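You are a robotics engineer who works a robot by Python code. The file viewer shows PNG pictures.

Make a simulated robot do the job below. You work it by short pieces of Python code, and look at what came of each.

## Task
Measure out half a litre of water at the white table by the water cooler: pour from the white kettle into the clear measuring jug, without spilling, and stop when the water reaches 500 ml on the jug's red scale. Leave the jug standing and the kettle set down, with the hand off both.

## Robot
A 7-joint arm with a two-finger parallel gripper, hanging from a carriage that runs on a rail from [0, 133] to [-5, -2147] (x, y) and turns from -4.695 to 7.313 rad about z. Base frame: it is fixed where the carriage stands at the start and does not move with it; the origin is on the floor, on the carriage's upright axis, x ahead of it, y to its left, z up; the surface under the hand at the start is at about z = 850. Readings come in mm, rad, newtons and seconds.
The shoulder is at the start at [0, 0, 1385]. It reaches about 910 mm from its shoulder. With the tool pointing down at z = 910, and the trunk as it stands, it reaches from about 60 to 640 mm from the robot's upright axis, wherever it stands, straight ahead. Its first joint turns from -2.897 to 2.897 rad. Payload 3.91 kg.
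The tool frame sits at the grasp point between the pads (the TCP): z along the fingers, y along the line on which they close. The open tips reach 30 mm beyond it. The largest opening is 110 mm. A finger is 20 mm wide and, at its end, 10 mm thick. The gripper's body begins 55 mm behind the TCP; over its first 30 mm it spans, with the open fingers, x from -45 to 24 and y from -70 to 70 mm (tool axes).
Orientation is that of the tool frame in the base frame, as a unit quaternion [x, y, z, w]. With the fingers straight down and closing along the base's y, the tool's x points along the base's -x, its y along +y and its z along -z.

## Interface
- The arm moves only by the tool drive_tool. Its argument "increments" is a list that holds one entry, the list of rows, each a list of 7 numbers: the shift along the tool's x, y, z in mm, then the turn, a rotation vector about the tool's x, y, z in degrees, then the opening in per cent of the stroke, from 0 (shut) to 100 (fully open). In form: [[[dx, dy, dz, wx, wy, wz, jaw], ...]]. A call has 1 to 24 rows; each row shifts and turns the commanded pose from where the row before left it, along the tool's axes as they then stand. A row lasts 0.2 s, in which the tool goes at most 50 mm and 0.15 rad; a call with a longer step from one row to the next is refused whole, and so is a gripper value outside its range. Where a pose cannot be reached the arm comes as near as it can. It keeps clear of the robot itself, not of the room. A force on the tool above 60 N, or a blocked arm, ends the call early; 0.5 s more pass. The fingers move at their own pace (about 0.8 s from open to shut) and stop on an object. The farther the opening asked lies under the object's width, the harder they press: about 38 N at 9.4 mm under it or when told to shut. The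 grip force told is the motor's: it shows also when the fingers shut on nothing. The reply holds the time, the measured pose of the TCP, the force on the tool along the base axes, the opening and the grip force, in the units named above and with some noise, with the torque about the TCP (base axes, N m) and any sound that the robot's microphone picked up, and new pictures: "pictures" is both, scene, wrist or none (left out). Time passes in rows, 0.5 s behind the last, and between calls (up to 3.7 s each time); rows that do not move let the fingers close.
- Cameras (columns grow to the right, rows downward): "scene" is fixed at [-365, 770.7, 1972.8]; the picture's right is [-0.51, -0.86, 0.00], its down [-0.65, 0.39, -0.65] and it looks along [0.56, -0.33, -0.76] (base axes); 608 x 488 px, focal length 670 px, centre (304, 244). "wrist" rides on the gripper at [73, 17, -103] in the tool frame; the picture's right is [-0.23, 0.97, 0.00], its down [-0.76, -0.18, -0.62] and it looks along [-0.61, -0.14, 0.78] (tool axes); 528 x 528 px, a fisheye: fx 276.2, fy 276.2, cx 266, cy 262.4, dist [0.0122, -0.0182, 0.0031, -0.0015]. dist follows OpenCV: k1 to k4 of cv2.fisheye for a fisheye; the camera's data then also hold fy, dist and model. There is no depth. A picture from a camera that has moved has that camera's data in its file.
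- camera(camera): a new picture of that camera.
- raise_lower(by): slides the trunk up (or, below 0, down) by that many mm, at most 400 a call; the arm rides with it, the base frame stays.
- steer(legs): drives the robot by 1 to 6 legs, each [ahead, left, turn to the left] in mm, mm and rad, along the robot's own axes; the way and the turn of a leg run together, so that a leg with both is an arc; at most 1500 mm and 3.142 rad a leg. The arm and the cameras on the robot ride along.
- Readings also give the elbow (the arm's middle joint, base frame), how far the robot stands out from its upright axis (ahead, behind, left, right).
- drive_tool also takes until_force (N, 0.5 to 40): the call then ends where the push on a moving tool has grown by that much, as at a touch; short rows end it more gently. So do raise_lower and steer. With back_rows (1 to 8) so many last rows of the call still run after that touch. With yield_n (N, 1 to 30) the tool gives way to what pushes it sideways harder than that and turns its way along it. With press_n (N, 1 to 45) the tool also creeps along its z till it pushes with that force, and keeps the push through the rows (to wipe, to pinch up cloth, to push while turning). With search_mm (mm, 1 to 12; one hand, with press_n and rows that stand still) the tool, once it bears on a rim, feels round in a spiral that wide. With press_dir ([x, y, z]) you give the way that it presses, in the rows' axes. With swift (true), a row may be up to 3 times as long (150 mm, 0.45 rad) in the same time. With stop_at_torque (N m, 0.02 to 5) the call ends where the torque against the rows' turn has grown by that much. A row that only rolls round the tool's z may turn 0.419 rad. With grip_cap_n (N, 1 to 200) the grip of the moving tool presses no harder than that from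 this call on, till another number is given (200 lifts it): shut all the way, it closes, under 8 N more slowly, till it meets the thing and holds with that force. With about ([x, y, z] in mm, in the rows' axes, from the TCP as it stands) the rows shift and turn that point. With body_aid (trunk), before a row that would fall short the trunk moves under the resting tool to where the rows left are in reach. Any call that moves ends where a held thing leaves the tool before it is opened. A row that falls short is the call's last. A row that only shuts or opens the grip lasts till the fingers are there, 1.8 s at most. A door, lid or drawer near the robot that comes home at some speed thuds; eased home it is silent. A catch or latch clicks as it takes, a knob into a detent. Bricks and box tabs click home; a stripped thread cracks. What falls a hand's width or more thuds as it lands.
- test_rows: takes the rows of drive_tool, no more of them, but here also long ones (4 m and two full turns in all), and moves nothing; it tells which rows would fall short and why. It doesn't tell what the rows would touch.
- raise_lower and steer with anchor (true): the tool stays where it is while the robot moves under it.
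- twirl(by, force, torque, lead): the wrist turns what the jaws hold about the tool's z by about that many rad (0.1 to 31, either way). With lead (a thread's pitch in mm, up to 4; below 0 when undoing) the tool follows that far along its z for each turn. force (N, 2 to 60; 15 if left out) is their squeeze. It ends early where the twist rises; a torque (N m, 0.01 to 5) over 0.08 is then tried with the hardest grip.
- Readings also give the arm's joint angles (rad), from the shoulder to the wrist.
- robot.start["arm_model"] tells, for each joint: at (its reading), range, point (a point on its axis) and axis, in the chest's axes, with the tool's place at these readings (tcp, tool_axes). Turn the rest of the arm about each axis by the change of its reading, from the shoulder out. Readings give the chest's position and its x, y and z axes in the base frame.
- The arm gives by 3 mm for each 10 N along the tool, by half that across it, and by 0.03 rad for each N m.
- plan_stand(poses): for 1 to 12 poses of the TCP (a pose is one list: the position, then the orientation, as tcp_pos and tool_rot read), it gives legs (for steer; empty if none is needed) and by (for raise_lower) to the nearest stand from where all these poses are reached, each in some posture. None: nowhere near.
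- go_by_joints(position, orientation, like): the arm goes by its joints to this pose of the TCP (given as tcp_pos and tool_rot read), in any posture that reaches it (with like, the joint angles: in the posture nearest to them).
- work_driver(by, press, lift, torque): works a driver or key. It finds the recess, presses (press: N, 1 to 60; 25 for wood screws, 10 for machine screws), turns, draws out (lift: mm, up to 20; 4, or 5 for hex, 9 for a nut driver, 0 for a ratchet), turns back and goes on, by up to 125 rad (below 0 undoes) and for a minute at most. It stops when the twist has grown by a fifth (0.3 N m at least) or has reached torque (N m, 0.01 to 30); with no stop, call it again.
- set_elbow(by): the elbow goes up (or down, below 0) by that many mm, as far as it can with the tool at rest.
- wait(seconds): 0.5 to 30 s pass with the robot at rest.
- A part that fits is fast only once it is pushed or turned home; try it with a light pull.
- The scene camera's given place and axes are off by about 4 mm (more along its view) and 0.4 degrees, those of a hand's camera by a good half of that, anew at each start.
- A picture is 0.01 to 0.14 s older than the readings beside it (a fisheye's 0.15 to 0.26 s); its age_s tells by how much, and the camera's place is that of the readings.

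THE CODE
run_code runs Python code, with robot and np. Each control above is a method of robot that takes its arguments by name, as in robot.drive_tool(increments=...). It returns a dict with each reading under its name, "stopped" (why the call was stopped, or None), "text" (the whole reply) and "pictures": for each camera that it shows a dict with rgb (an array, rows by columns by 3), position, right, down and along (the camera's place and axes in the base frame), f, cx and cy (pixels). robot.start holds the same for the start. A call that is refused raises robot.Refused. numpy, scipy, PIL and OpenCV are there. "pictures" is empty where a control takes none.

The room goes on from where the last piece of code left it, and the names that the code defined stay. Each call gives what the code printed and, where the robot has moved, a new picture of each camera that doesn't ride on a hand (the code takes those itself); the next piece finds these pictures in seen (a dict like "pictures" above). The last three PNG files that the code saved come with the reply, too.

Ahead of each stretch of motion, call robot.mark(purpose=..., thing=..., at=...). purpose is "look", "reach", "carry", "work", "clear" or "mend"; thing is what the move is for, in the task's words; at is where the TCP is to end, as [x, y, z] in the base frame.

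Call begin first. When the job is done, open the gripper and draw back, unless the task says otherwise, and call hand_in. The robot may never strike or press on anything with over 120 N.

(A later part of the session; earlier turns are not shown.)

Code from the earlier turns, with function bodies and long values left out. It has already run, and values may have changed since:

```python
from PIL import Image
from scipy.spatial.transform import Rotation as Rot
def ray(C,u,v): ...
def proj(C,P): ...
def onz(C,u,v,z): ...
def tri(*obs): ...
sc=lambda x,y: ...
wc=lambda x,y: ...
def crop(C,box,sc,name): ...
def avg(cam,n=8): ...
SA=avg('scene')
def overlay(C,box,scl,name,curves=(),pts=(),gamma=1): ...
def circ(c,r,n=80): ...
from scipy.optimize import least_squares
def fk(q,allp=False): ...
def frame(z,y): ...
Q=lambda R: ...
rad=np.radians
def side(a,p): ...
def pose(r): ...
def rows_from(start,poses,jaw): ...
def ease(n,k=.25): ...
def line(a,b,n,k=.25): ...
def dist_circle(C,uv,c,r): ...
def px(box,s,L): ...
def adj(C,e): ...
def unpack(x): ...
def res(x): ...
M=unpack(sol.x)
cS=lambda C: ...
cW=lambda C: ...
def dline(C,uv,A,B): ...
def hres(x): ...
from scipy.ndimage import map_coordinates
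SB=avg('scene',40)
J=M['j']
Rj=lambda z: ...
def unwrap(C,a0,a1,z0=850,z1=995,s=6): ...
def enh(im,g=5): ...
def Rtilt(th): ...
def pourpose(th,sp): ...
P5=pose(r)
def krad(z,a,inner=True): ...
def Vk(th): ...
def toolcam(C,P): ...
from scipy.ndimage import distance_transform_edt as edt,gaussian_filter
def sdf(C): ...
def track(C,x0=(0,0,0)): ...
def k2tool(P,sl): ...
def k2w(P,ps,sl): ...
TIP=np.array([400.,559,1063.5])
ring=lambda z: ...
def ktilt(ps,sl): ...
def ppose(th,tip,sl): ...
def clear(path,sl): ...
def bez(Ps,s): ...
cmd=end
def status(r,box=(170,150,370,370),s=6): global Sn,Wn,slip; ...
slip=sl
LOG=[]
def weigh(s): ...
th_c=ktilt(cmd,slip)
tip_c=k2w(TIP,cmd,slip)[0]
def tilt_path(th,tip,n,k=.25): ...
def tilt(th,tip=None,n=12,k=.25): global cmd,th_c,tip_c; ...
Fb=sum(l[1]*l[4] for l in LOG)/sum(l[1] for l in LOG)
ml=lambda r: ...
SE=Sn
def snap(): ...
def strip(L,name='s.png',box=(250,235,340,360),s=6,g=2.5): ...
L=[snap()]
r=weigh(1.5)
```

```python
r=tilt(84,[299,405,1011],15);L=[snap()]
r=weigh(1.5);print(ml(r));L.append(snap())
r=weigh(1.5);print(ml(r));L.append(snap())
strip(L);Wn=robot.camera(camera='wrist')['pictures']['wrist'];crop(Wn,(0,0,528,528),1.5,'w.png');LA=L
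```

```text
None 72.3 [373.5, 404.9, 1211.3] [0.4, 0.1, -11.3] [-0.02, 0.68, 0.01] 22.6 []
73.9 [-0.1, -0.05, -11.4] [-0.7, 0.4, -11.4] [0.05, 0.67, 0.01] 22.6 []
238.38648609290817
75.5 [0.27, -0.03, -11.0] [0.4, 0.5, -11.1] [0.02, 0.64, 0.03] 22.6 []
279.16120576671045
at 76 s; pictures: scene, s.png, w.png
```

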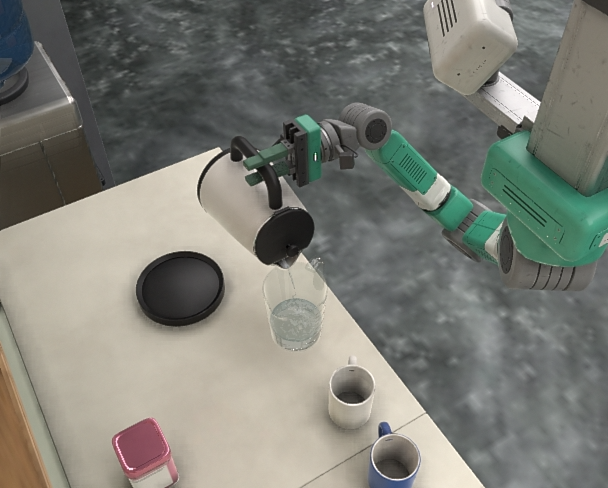

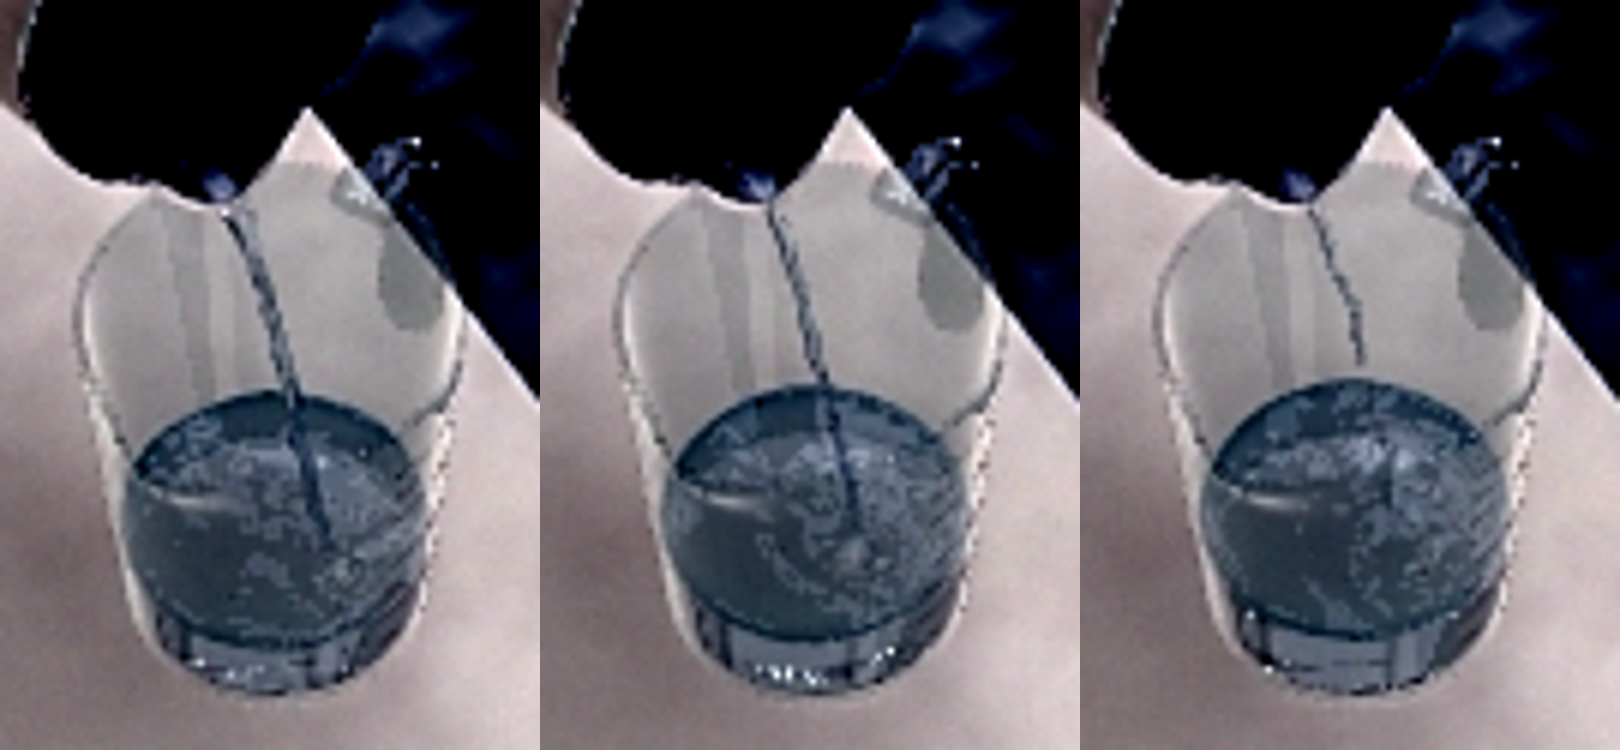

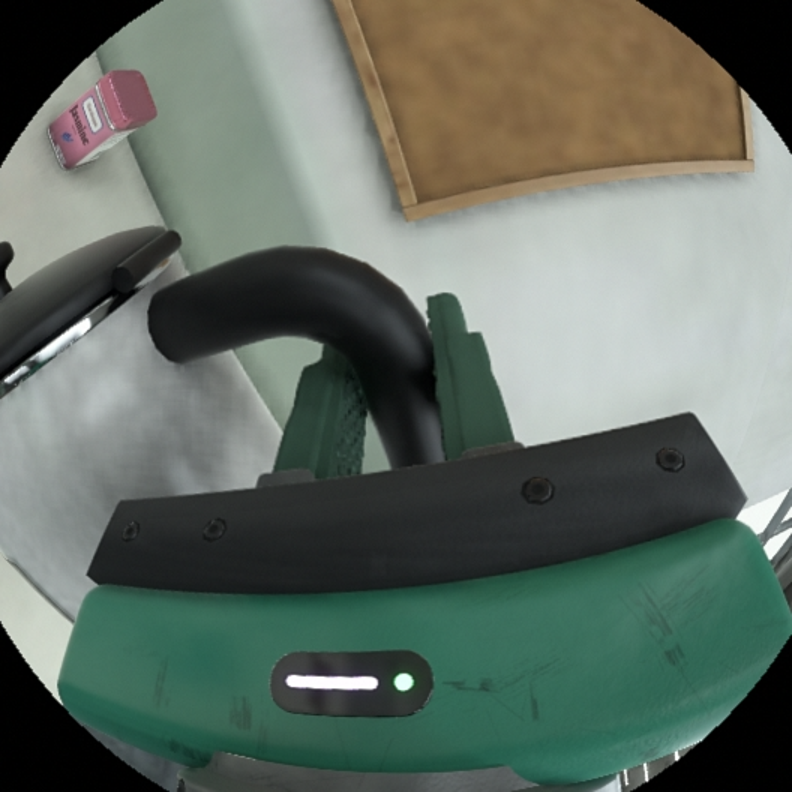

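```python
r=tilt(89,[300,405,1011],13);L=[snap()]
r=weigh(2);print(ml(r));L.append(snap())
r=weigh(2);print(ml(r));L.append(snap())
strip(L);Wn=robot.camera(camera='wrist')['pictures']['wrist'];crop(Wn,(0,0,528,528),1.5,'w.png');LB=L
def level(C,wall=3.5,show=False):
    c=cS(C);gi=C['rgb'][...,0].astype(float);ge=SE['rgb'][...,0];gi=gi*np.median(ge[330:360,235:260])/np.median(gi[330:360,235:260]);D=gi-ge
    a=rad(np.linspace(-75,20,80));zs=np.arange(862,960,.25);v=[]
    for z in zs:
        uv=proj(c,np.stack([J[0]+(Rj(z)-wall)*np.cos(a),J[1]+(Rj(z)-wall)*np.sin(a),z+0*a],1));v.append(map_coordinates(D,[uv[:,1],uv[:,0]],order=1).mean())
    d=gaussian_filter(np.gradient(np.array(v)),6);return zs[np.argmax(d)]
print([level(C) for C in LA+LB])
```

```text
None 78.8 [356.0, 405.6, 1217.0] [0.1, 0.1, -10.5] [0.02, 0.71, -0.02] 22.6 []
80.9 [0.1, 0.06, -10.31] [0.0, 0.5, -10.5] [0.0, 0.72, 0.0] 22.6 []
349.49759720401926
83.0 [-0.18, 0.1, -10.05] [0.8, 0.2, -10.2] [0.05, 0.68, 0.0] 22.6 []
376.0011649919907
[np.float64(881.5), np.float64(884.25), np.float64(887.5), np.float64(895.0), np.float64(899.0), np.float64(900.75)]
at 83 s; pictures: scene, s.png, w.png
```

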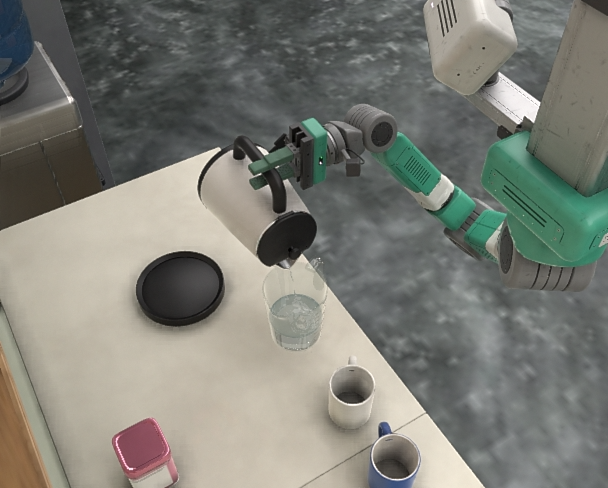

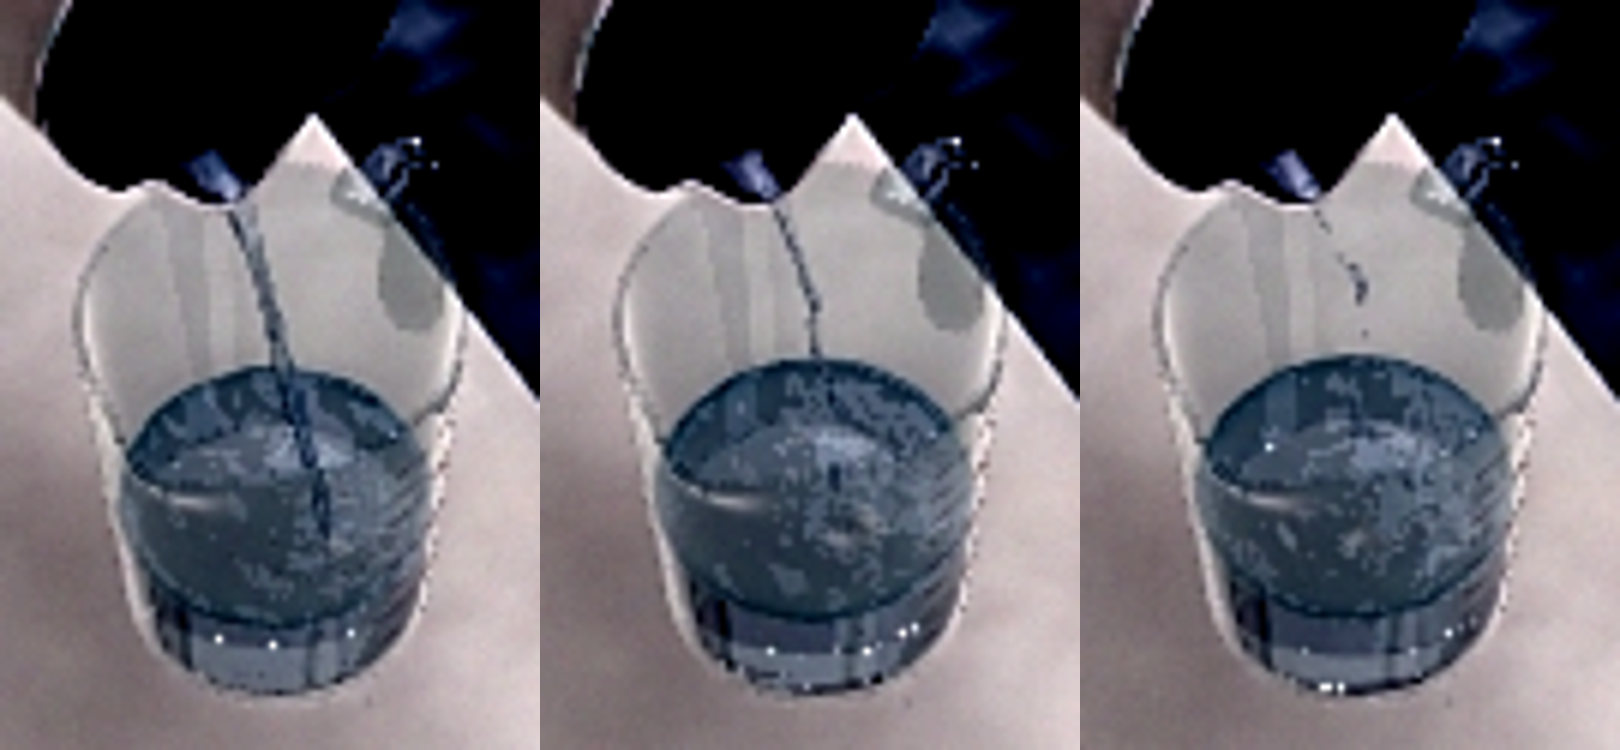

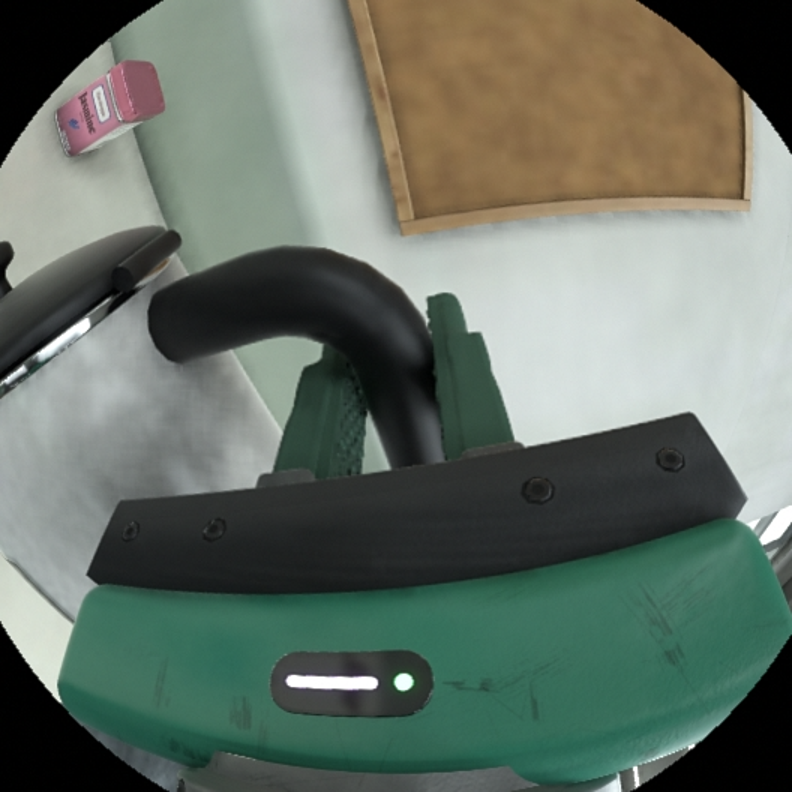

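```python
print(robot.test_rows(increments=[rows_from(cmd,tilt_path(105,[300,405,1011],6),0)])['text'])
r=tilt(94,[300,405,1011],12);L=[snap()]
r=weigh(3);print(ml(r));L.append(snap())
r=weigh(4);print(ml(r));L.append(snap())
strip(L);Wn=robot.camera(camera='wrist')['pictures']['wrist'];crop(Wn,(0,0,528,528),1.5,'w.png');LC=L
print([level(C) for C in L])
```

```text
every row is in reach
None 90.1 [337.5, 405.8, 1220.9] [-0.4, -0.2, -9.8] [0.02, 0.74, 0.0] 22.6 []
93.2 [-0.06, -0.09, -9.39] [0.2, 0.3, -9.0] [0.0, 0.71, -0.05] 22.6 []
443.2794524537644
97.3 [-0.02, 0.04, -9.31] [0.9, -0.4, -9.0] [0.03, 0.72, -0.01] 22.6 []
451.4343963885249
[np.float64(907.25), np.float64(909.5), np.float64(910.25)]
at 98 s; pictures: scene, s.png, w.png
```

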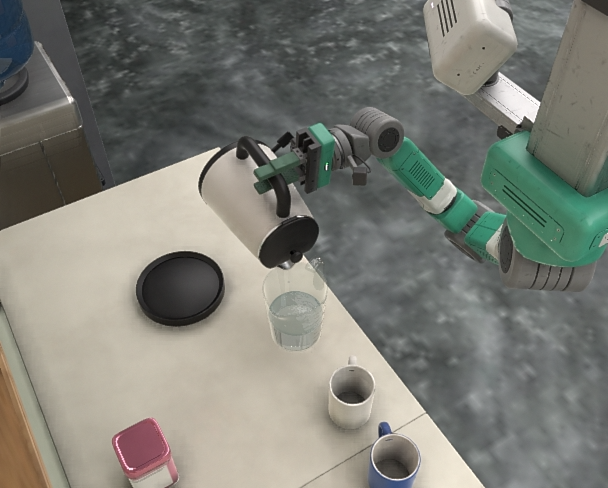

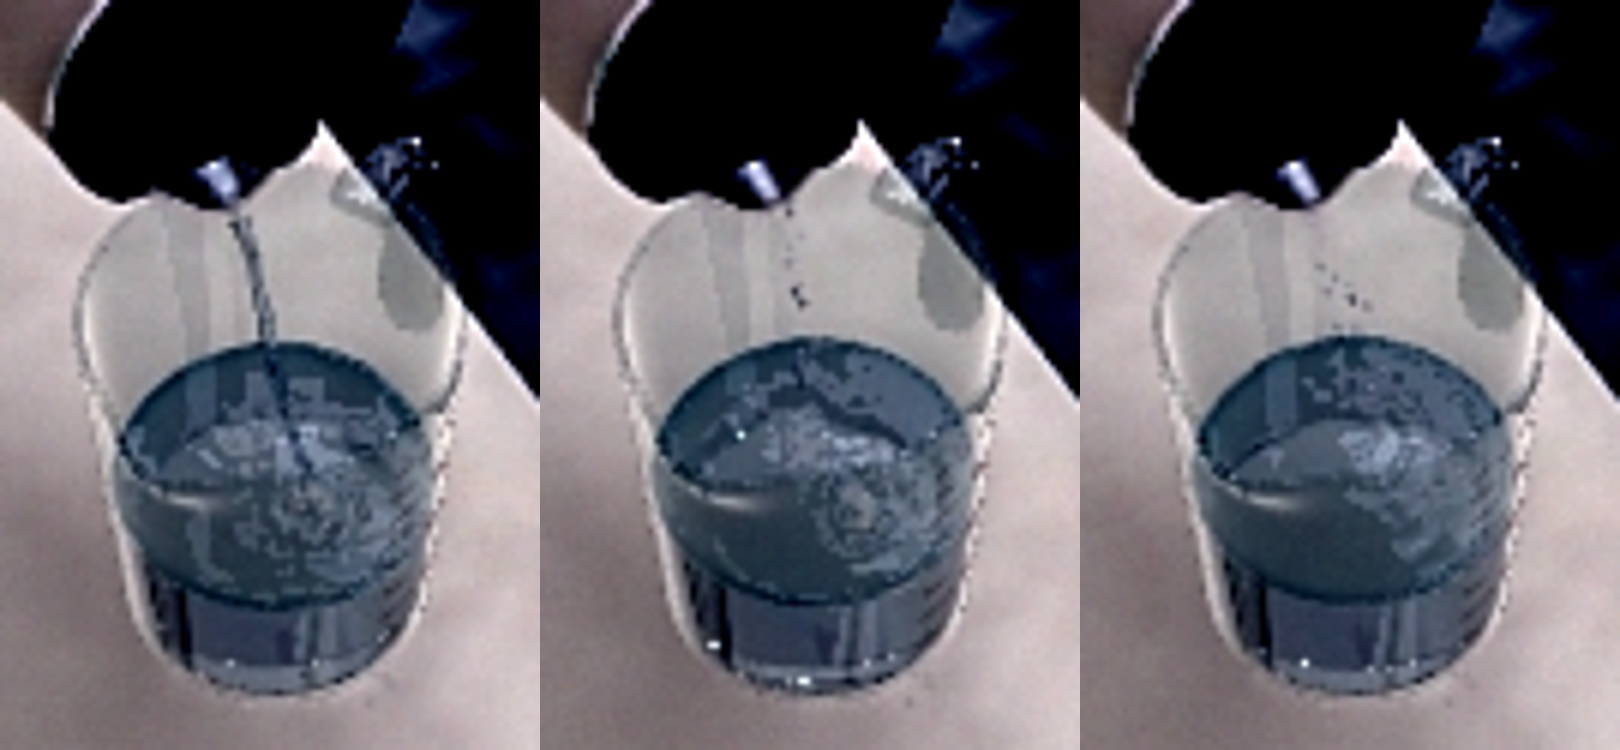

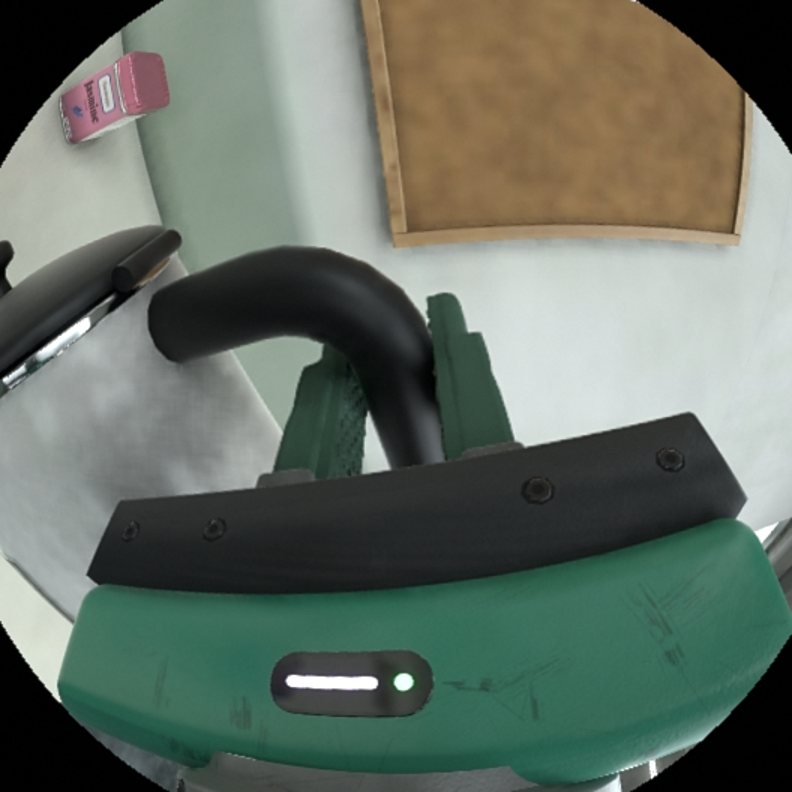

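```python
SL=avg('scene',10);r=weigh(5);print(ml(r),level(SL))
def fitsurf(C,z0,r0,name='a.png'):
    c=cS(C);gi=C['rgb'][...,0].astype(float);ge=SE['rgb'][...,0];gi=gi*np.median(ge[330:360,235:260])/np.median(gi[330:360,235:260])
    pts=[]
    P=proj(c,circ([*J,z0],r0,73))[:-1];cen=P.mean(0)
    for i,p in enumerate(P):
        t=P[(i+1)%72]-P[i-1];n=np.array([t[1],-t[0]]);n/=np.linalg.norm(n);n*=np.sign(n@(p-cen))
        s=np.arange(-3,3.01,.1);q=p+s[:,None]*n;v=map_coordinates(gi,[q[:,1],q[:,0]],order=3)
        pts.append(q[np.argmax(gaussian_filter(np.gradient(v),4))])
    pts=np.array(pts)
    right=c['right'][:2]/np.linalg.norm(c['right'][:2])
    f=lambda x:dist_circle(c,pts,[*(J+x[2]*right),x[0]],x[1])
    s=least_squares(f,[z0,r0,0],loss='soft_l1',f_scale=.3);print(s.x,np.median(np.abs(s.fun)))
    D=dict(c);D['rgb']=np.clip(150+3*(C['rgb']-[180,180,165]),0,255)
    overlay(D,(258,275,334,356),14,name,[circ([*(J+s.x[2]*right),s.x[0]],s.x[1])]);return s.x
fitsurf(SL,910,52)
Image.fromarray(np.hstack([enh(unwrap(cS(SB),-220,-130,s=5),4),enh(unwrap(cS(SA),-220,-130,s=5),4),enh(unwrap(cS(SL),-220,-130,s=5),4)])).save('b.png')
Image.fromarray(enh(SL['rgb'][275:356,258:334],3)).resize((76*14,81*14),Image.BICUBIC).save('c.png')
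```

```text
107.1 [0.02, -0.01, -9.18] [0.3, 0.2, -8.7] [0.01, 0.69, 0.04] 22.6 []
464.6861802825107 913.75
[910.031  54.241   0.263] 0.1806981677890459
at 107 s; pictures: scene, a.png, b.png, c.png
```

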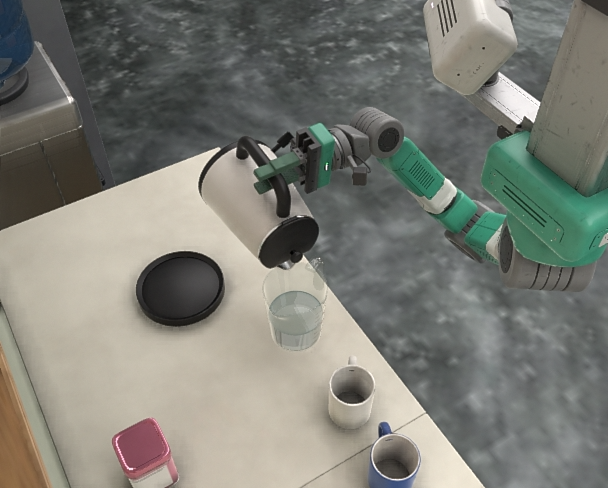

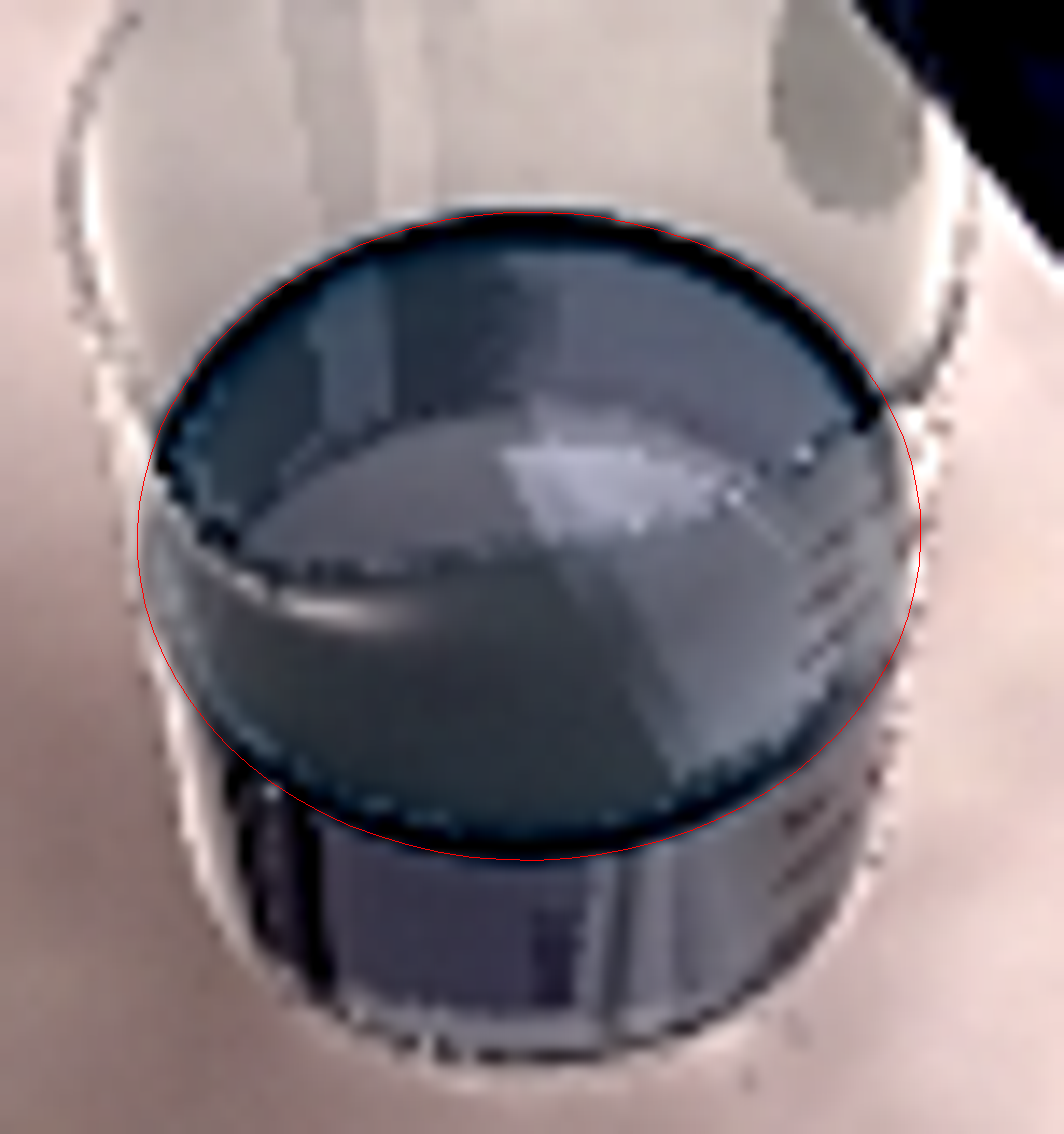

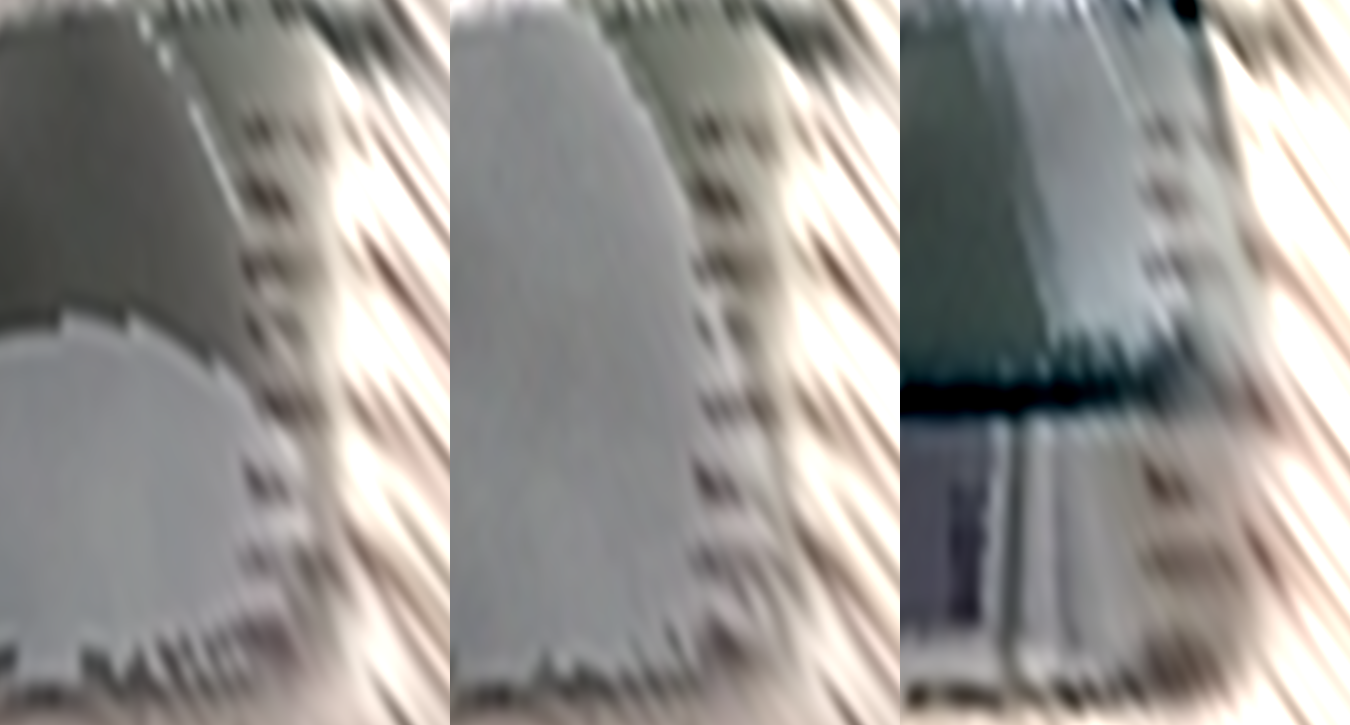

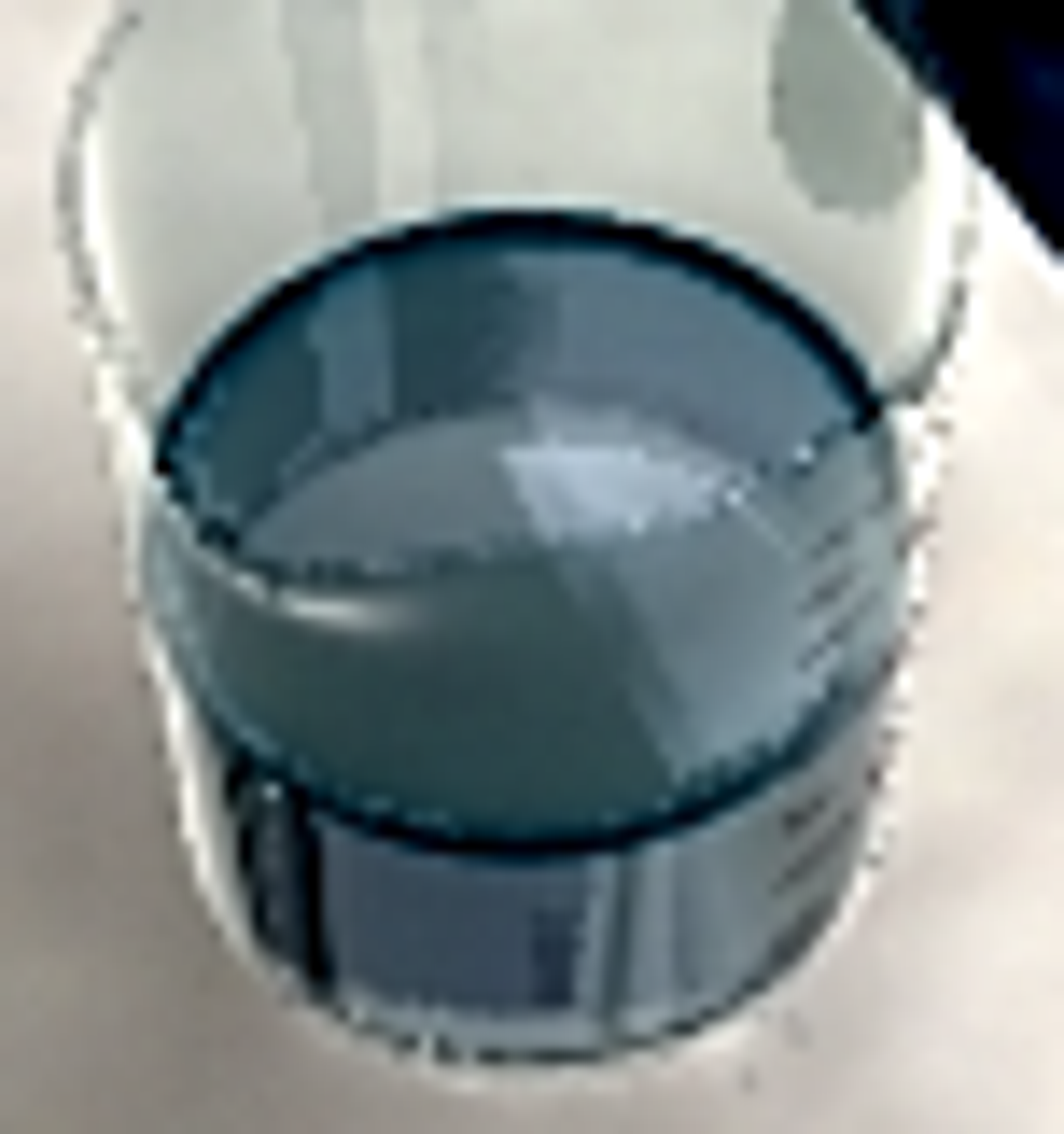

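```python
r=tilt(96.8,[300,405,1011],7);L=[snap()]
r=weigh(3);print(ml(r));L.append(snap())
r=weigh(7);print(ml(r));L.append(snap())
strip(L);LD=L
print([level(C) for C in L]);fitsurf(L[-1],914,54)
Wn=robot.camera(camera='wrist')['pictures']['wrist'];crop(Wn,(0,0,528,528),1.5,'w.png')
```

```text
None 108.8 [327.4, 405.6, 1221.8] [0.1, -0.4, -9.2] [0.01, 0.77, -0.03] 22.6 []
111.9 [-0.01, -0.05, -8.95] [-0.1, -0.8, -9.0] [0.02, 0.71, -0.01] 22.6 []
488.13164409494703
119.0 [-0.01, 0.08, -8.94] [0.3, -0.4, -8.7] [0.02, 0.76, 0.02] 22.6 []
489.1510120867921
[np.float64(914.25), np.float64(916.5), np.float64(916.75)]
[912.854  54.518   0.189] 0.18317155621992554
at 120 s; pictures: scene, s.png, a.png, w.png
```

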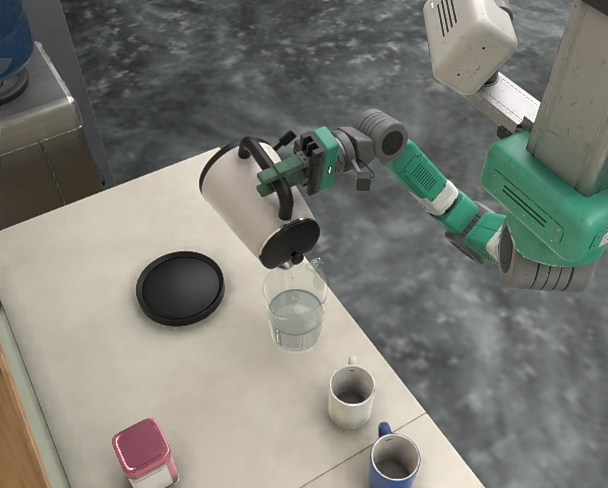

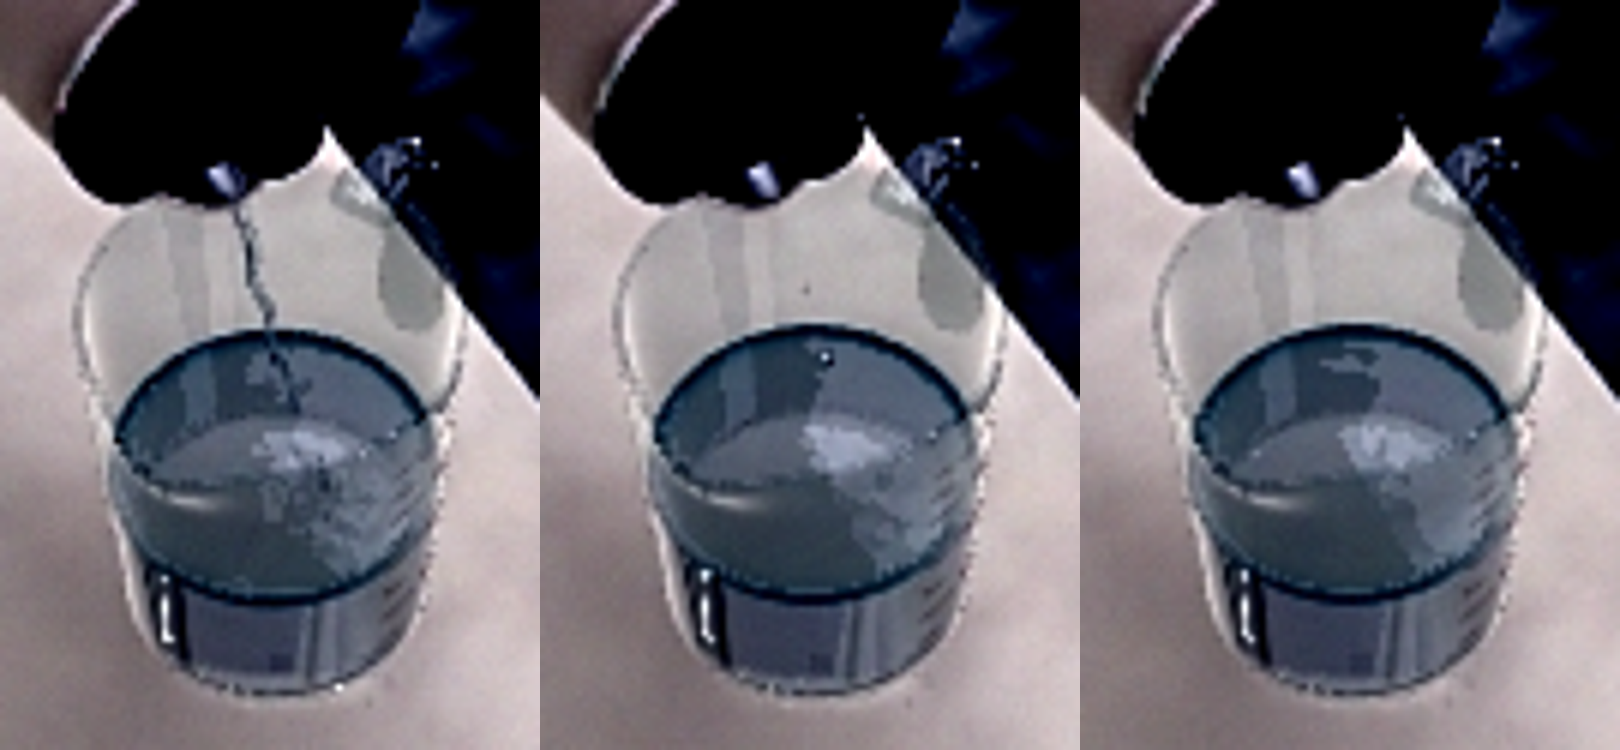

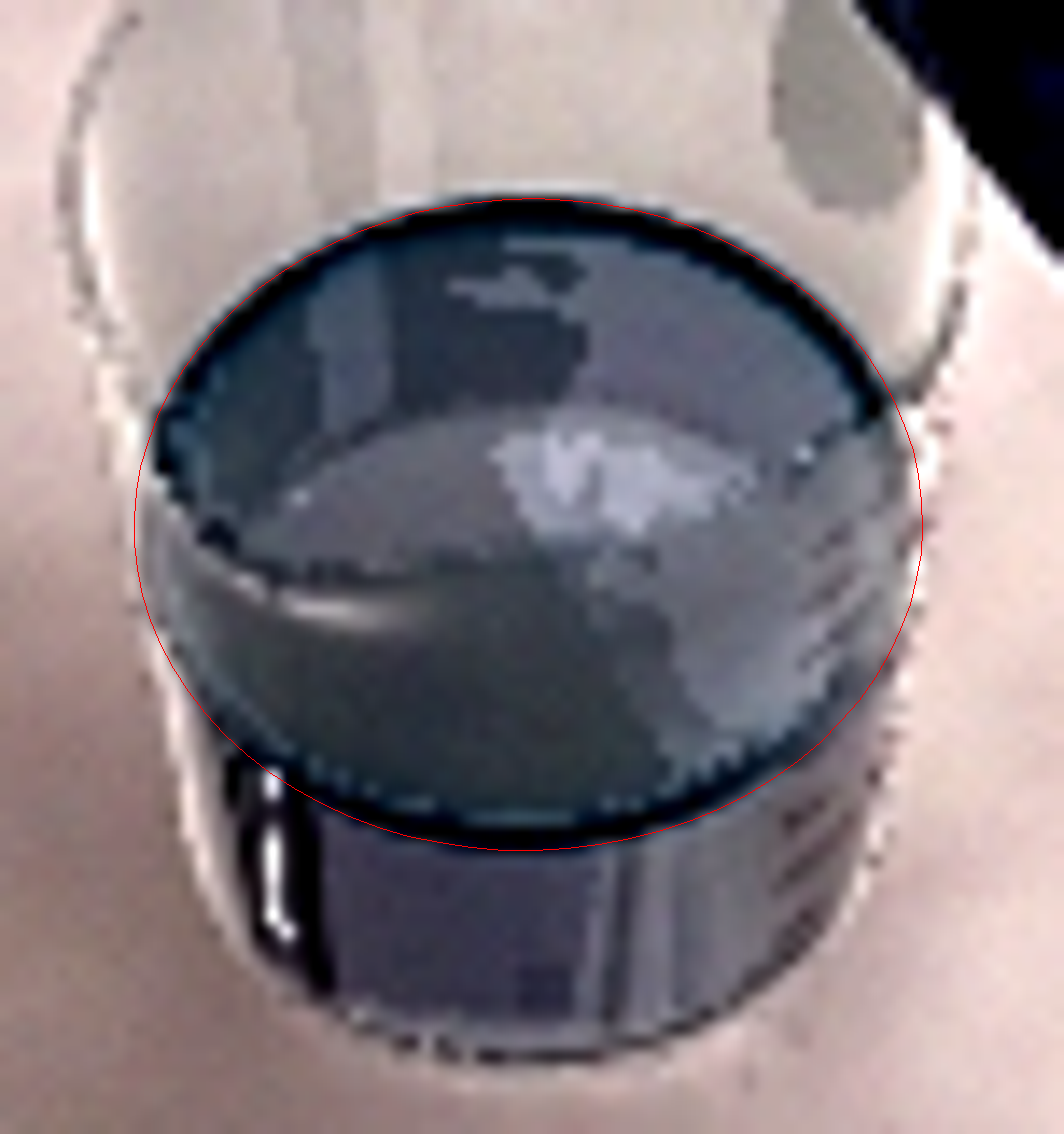

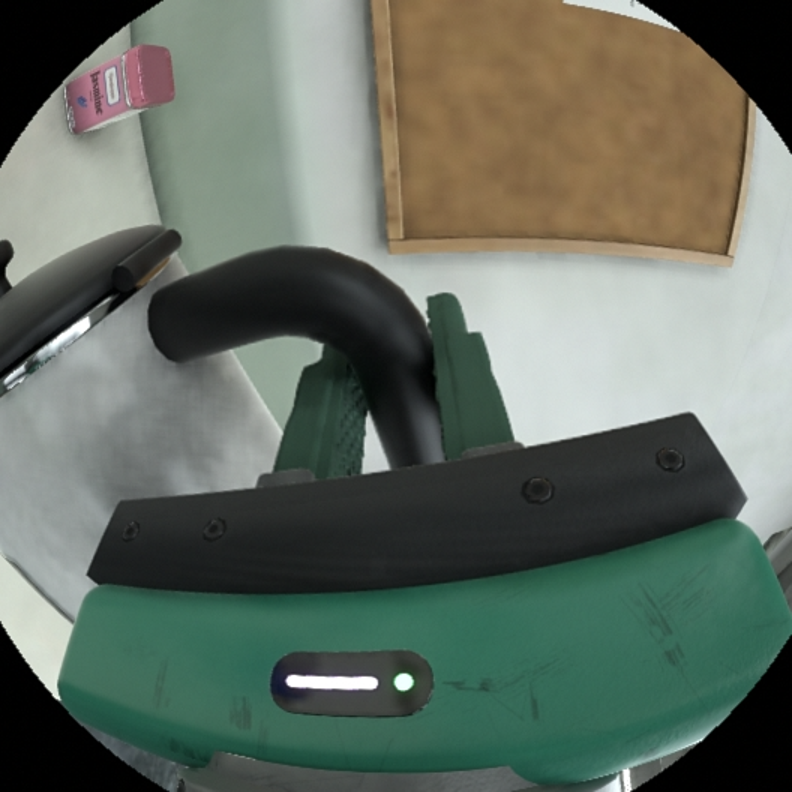

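```python
r=tilt(98.2,[300,405,1011],4)
r=weigh(2);print(ml(r))
r=weigh(8);print(ml(r));C=snap()
print(level(C));fitsurf(C,914,54)
Wn=robot.camera(camera='wrist')['pictures']['wrist'];print(track(Wn,slip));crop(Wn,(0,0,528,528),1.5,'w.png')
```

```text
None 121.1 [323.5, 404.8, 1223.5] [-0.8, 0.1, -9.3] [0.01, 0.78, -0.01] 22.6 []
123.1 [0.2, 0.03, -9.13] [-0.6, 0.2, -8.8] [0.03, 0.69, -0.01] 22.6 []
469.78302024173587
131.2 [0.08, 0.04, -8.85] [-0.2, -0.4, -8.6] [0.01, 0.74, 0.0] 22.6 []
498.32532401339756
915.25
[913.794  53.109   0.426] 0.12937829190591288
(array([-0.4  , -1.87 , -0.002]), array([-0.4,  0.7,  0.6,  0.2,  0.2, -0.3,  2.4,  4. ,  1.5,  1.1,  5.9,  0.3,  0.2,  0.2,  2.5,  0.4,  1.1,  2.7,  0.2,  0.4]))
at 131 s; pictures: scene, a.png, w.png
```

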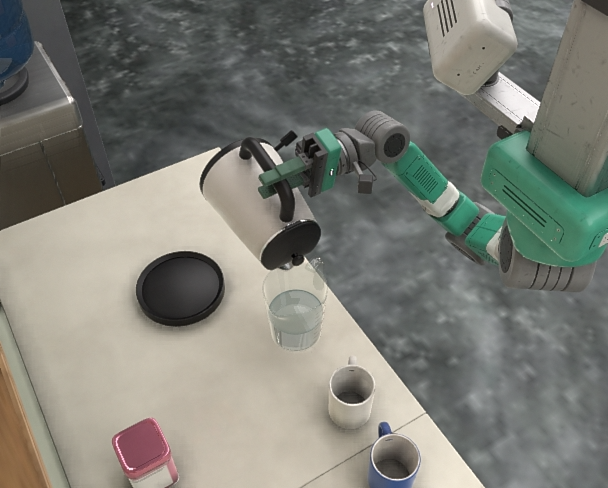

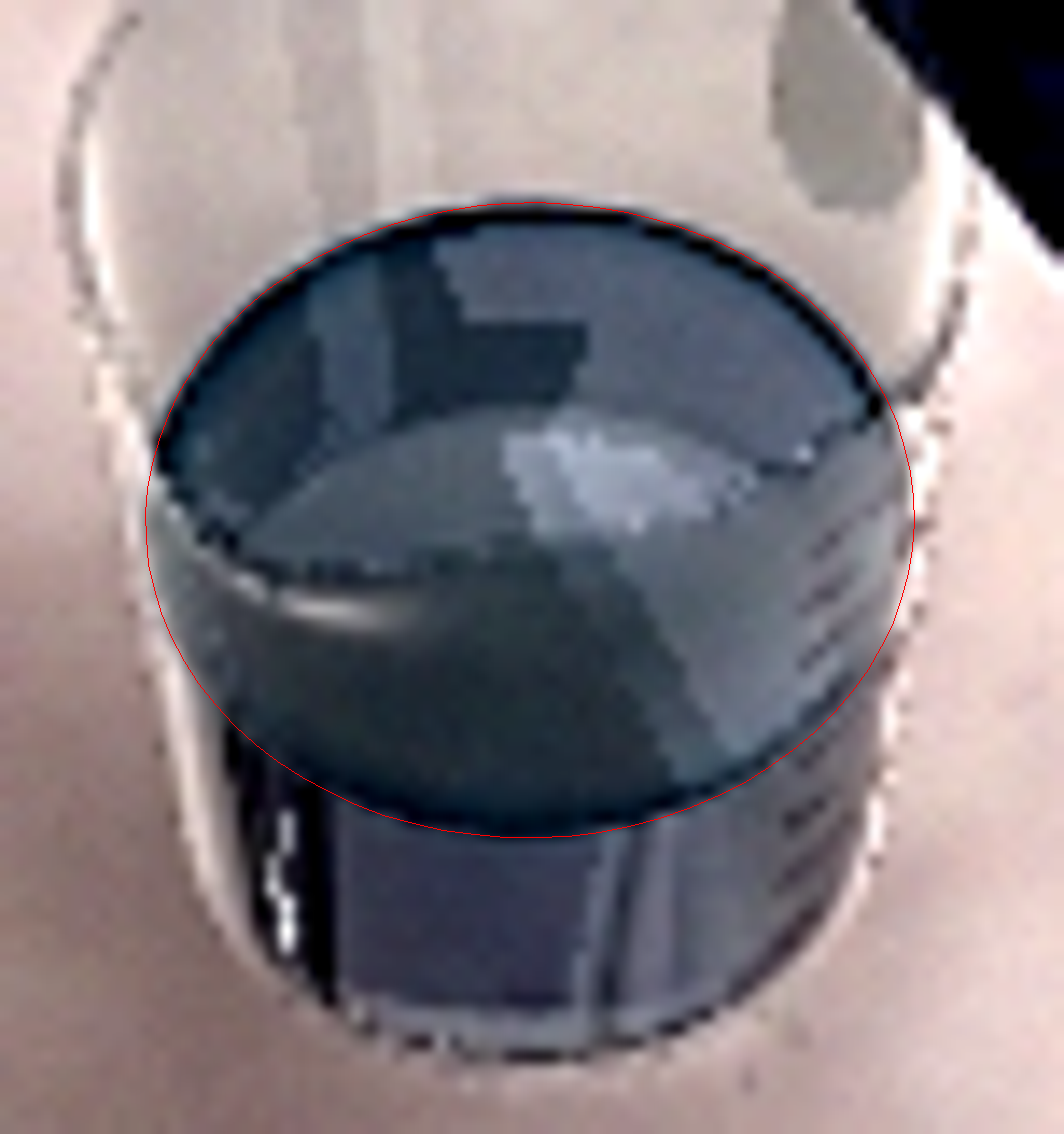

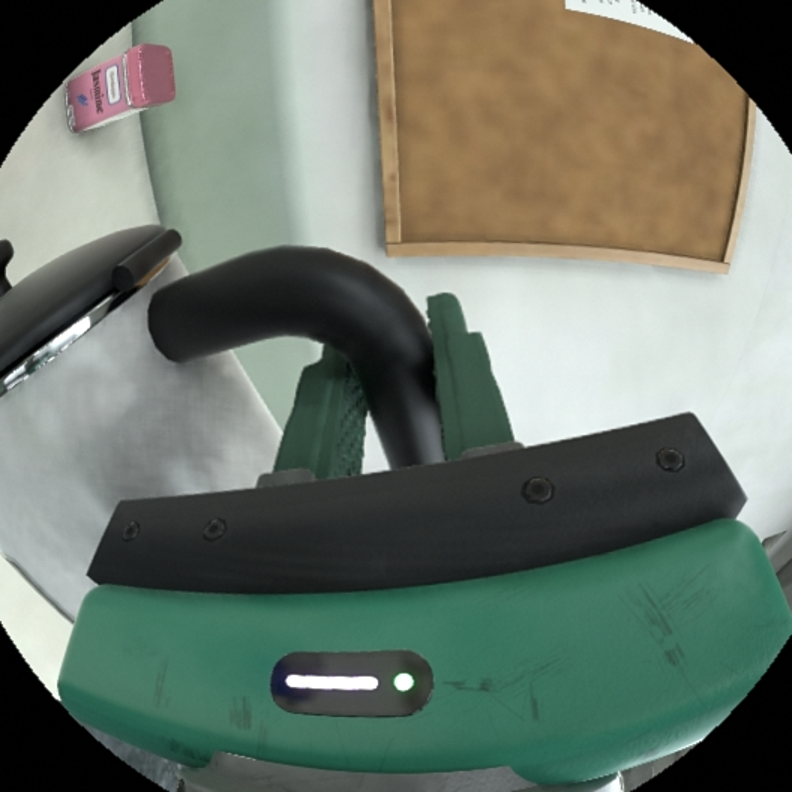

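```python
sl2=np.array([1.5,-2,0.])
above=ppose(0,TIP+[0,0,22],sl2);print(above[0])
tipE=k2w(TIP,above,slip)[0];thE=ktilt(above,slip)
ss=lambda t:(lambda u:u*u*(3-2*u))(np.clip(t,0,1))
path=[]
for t,s in zip((np.arange(24)+1)/24,ease(24,.22)):
    th=th_c+(thE-th_c)*s;u=ss((t-.25)/.75)
    tip=tip_c+(tipE-tip_c)*[u,ss((t-.35)/.65),ss((t-.12)/.6)]
    path.append(ppose(th,tip,slip))
clear(path,sl2)
rows=rows_from(cmd,path,0);print(np.linalg.norm(np.array(rows)[:,:3],axis=1).round());print(robot.test_rows(increments=[rows])['text'])
```

```text
[ 606.138  559.692 1034.001]
[ 323.  406. 1222.] 98.8 jug 32.0 base 178.0 z 1011.0
[ 329.  406. 1221.] 97.3 jug 31.0 base 174.0 z 1011.0
[ 338.  406. 1220.] 94.8 jug 30.0 base 166.0 z 1010.0
[ 351.  406. 1219.] 91.3 jug 30.0 base 156.0 z 1012.0
[ 367.  406. 1217.] 86.8 jug 32.0 base 144.0 z 1002.0
[ 385.  406. 1215.] 81.5 jug 34.0 base 131.0 z 989.0
[ 404.  406. 1212.] 76.2 jug 38.0 base 119.0 z 977.0
[ 423.  406. 1209.] 70.9 jug 42.0 base 109.0 z 966.0
[ 443.  406. 1205.] 65.6 jug 47.0 base 100.0 z 957.0
[ 463.  410. 1200.] 60.3 jug 53.0 base 90.0 z 949.0
[ 482.  417. 1194.] 55.0 jug 60.0 base 81.0 z 941.0
[ 501.  427. 1186.] 49.7 jug 66.0 base 72.0 z 935.0
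[ 519.  438. 1176.] 44.4 jug 73.0 base 63.0 z 929.0
[ 536.  451. 1165.] 39.0 jug 80.0 base 56.0 z 923.0
[ 552.  465. 1152.] 33.7 jug 87.0 base 48.0 z 917.0
[ 566.  480. 1137.] 28.4 jug 93.0 base 37.0 z 911.0
[ 577.  494. 1119.] 23.1 jug 100.0 base 28.0 z 905.0
[ 587.  509. 1100.] 17.8 jug 105.0 base 22.0 z 899.0
[ 594.  522. 1080.] 12.5 jug 111.0 base 25.0 z 894.0
[ 599.  535. 1063.] 8.0 jug 116.0 base 24.0 z 892.0
[ 602.  545. 1050.] 4.5 jug 121.0 base 23.0 z 890.0
[ 604.  553. 1041.] 2.0 jug 123.0 base 22.0 z 890.0
[ 606.  558. 1036.] 0.5 jug 124.0 base 22.0 z 890.0
[ 606.  560. 1034.] -0.0 jug 125.0 base 22.0 z 890.0
[ 2.  6.  9. 13. 16. 18. 19. 20. 20. 21. 22. 23. 23. 24. 25. 25. 26. 26. 25. 21. 17. 12.  8.  3.]
every row is in reach
at 131 s; pictures: scene
```

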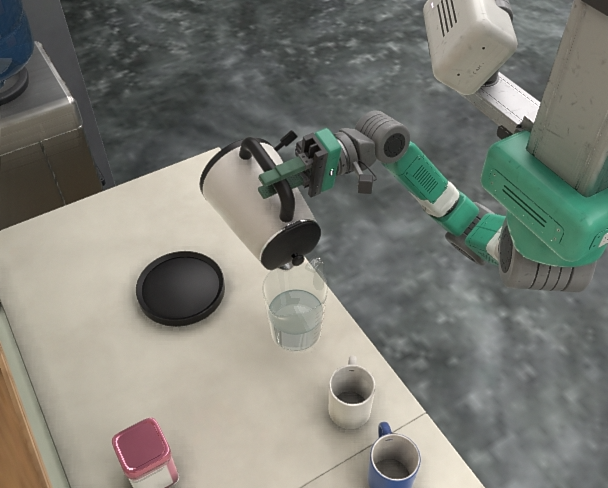

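```python
robot.mark(purpose='carry',thing='white kettle',at=[606,560,1012])
r=robot.drive_tool(increments=[rows]);print(r['text']);cmd=path[-1];print(cmd[0])
sl=status(r,(115,150,245,335),7)
print(k2w([*M['k'],868],pose(r),sl),Rot.from_matrix(pose(r)[1]@P5[1].T).as_rotvec(degrees=True))
```

```text
time_s: 136.9
tcp_pos: [607.6, 559.6, 1034.0]
tool_rot: [0.491, 0.512, 0.51, -0.487]
wrist_force: [0.3, 0.6, -9.6]
torque: [0.04, -0.85, 0.02]
width: 22.6
finger_force: 38.4
joint angles: [-0.054, 1.0, -0.784, 0.852, 2.136, -0.955, 1.644]
elbow: [313.4, 173.3, 1035.3]
joints allow a turn about the tool's z of: [1.396, -4.712]
trunk travel left (down, up): [-127.0, 453.0]
robot x, y, heading: [4.1, 124.5, -0.001]
stands out: [664.0, 94.0, 459.0, 94.0]
chest position: [-0.5, 129.8, 1204.4]
chest axes: [[1.0, 0.0, -0.0005], [0.0, 1.0, -0.0004], [0.0005, 0.0004, 1.0]]
[ 606.138  559.692 1034.001]
slip [ 0.008 -2.184  0.077] err 0.36 tilt -0.7377853772528252 tip [[ 402.279  559.667 1087.972]]
[[480.448 559.748 891.448]] [-0.172  0.746  0.051]
at 138 s; pictures: scene, s.png, w.png
```

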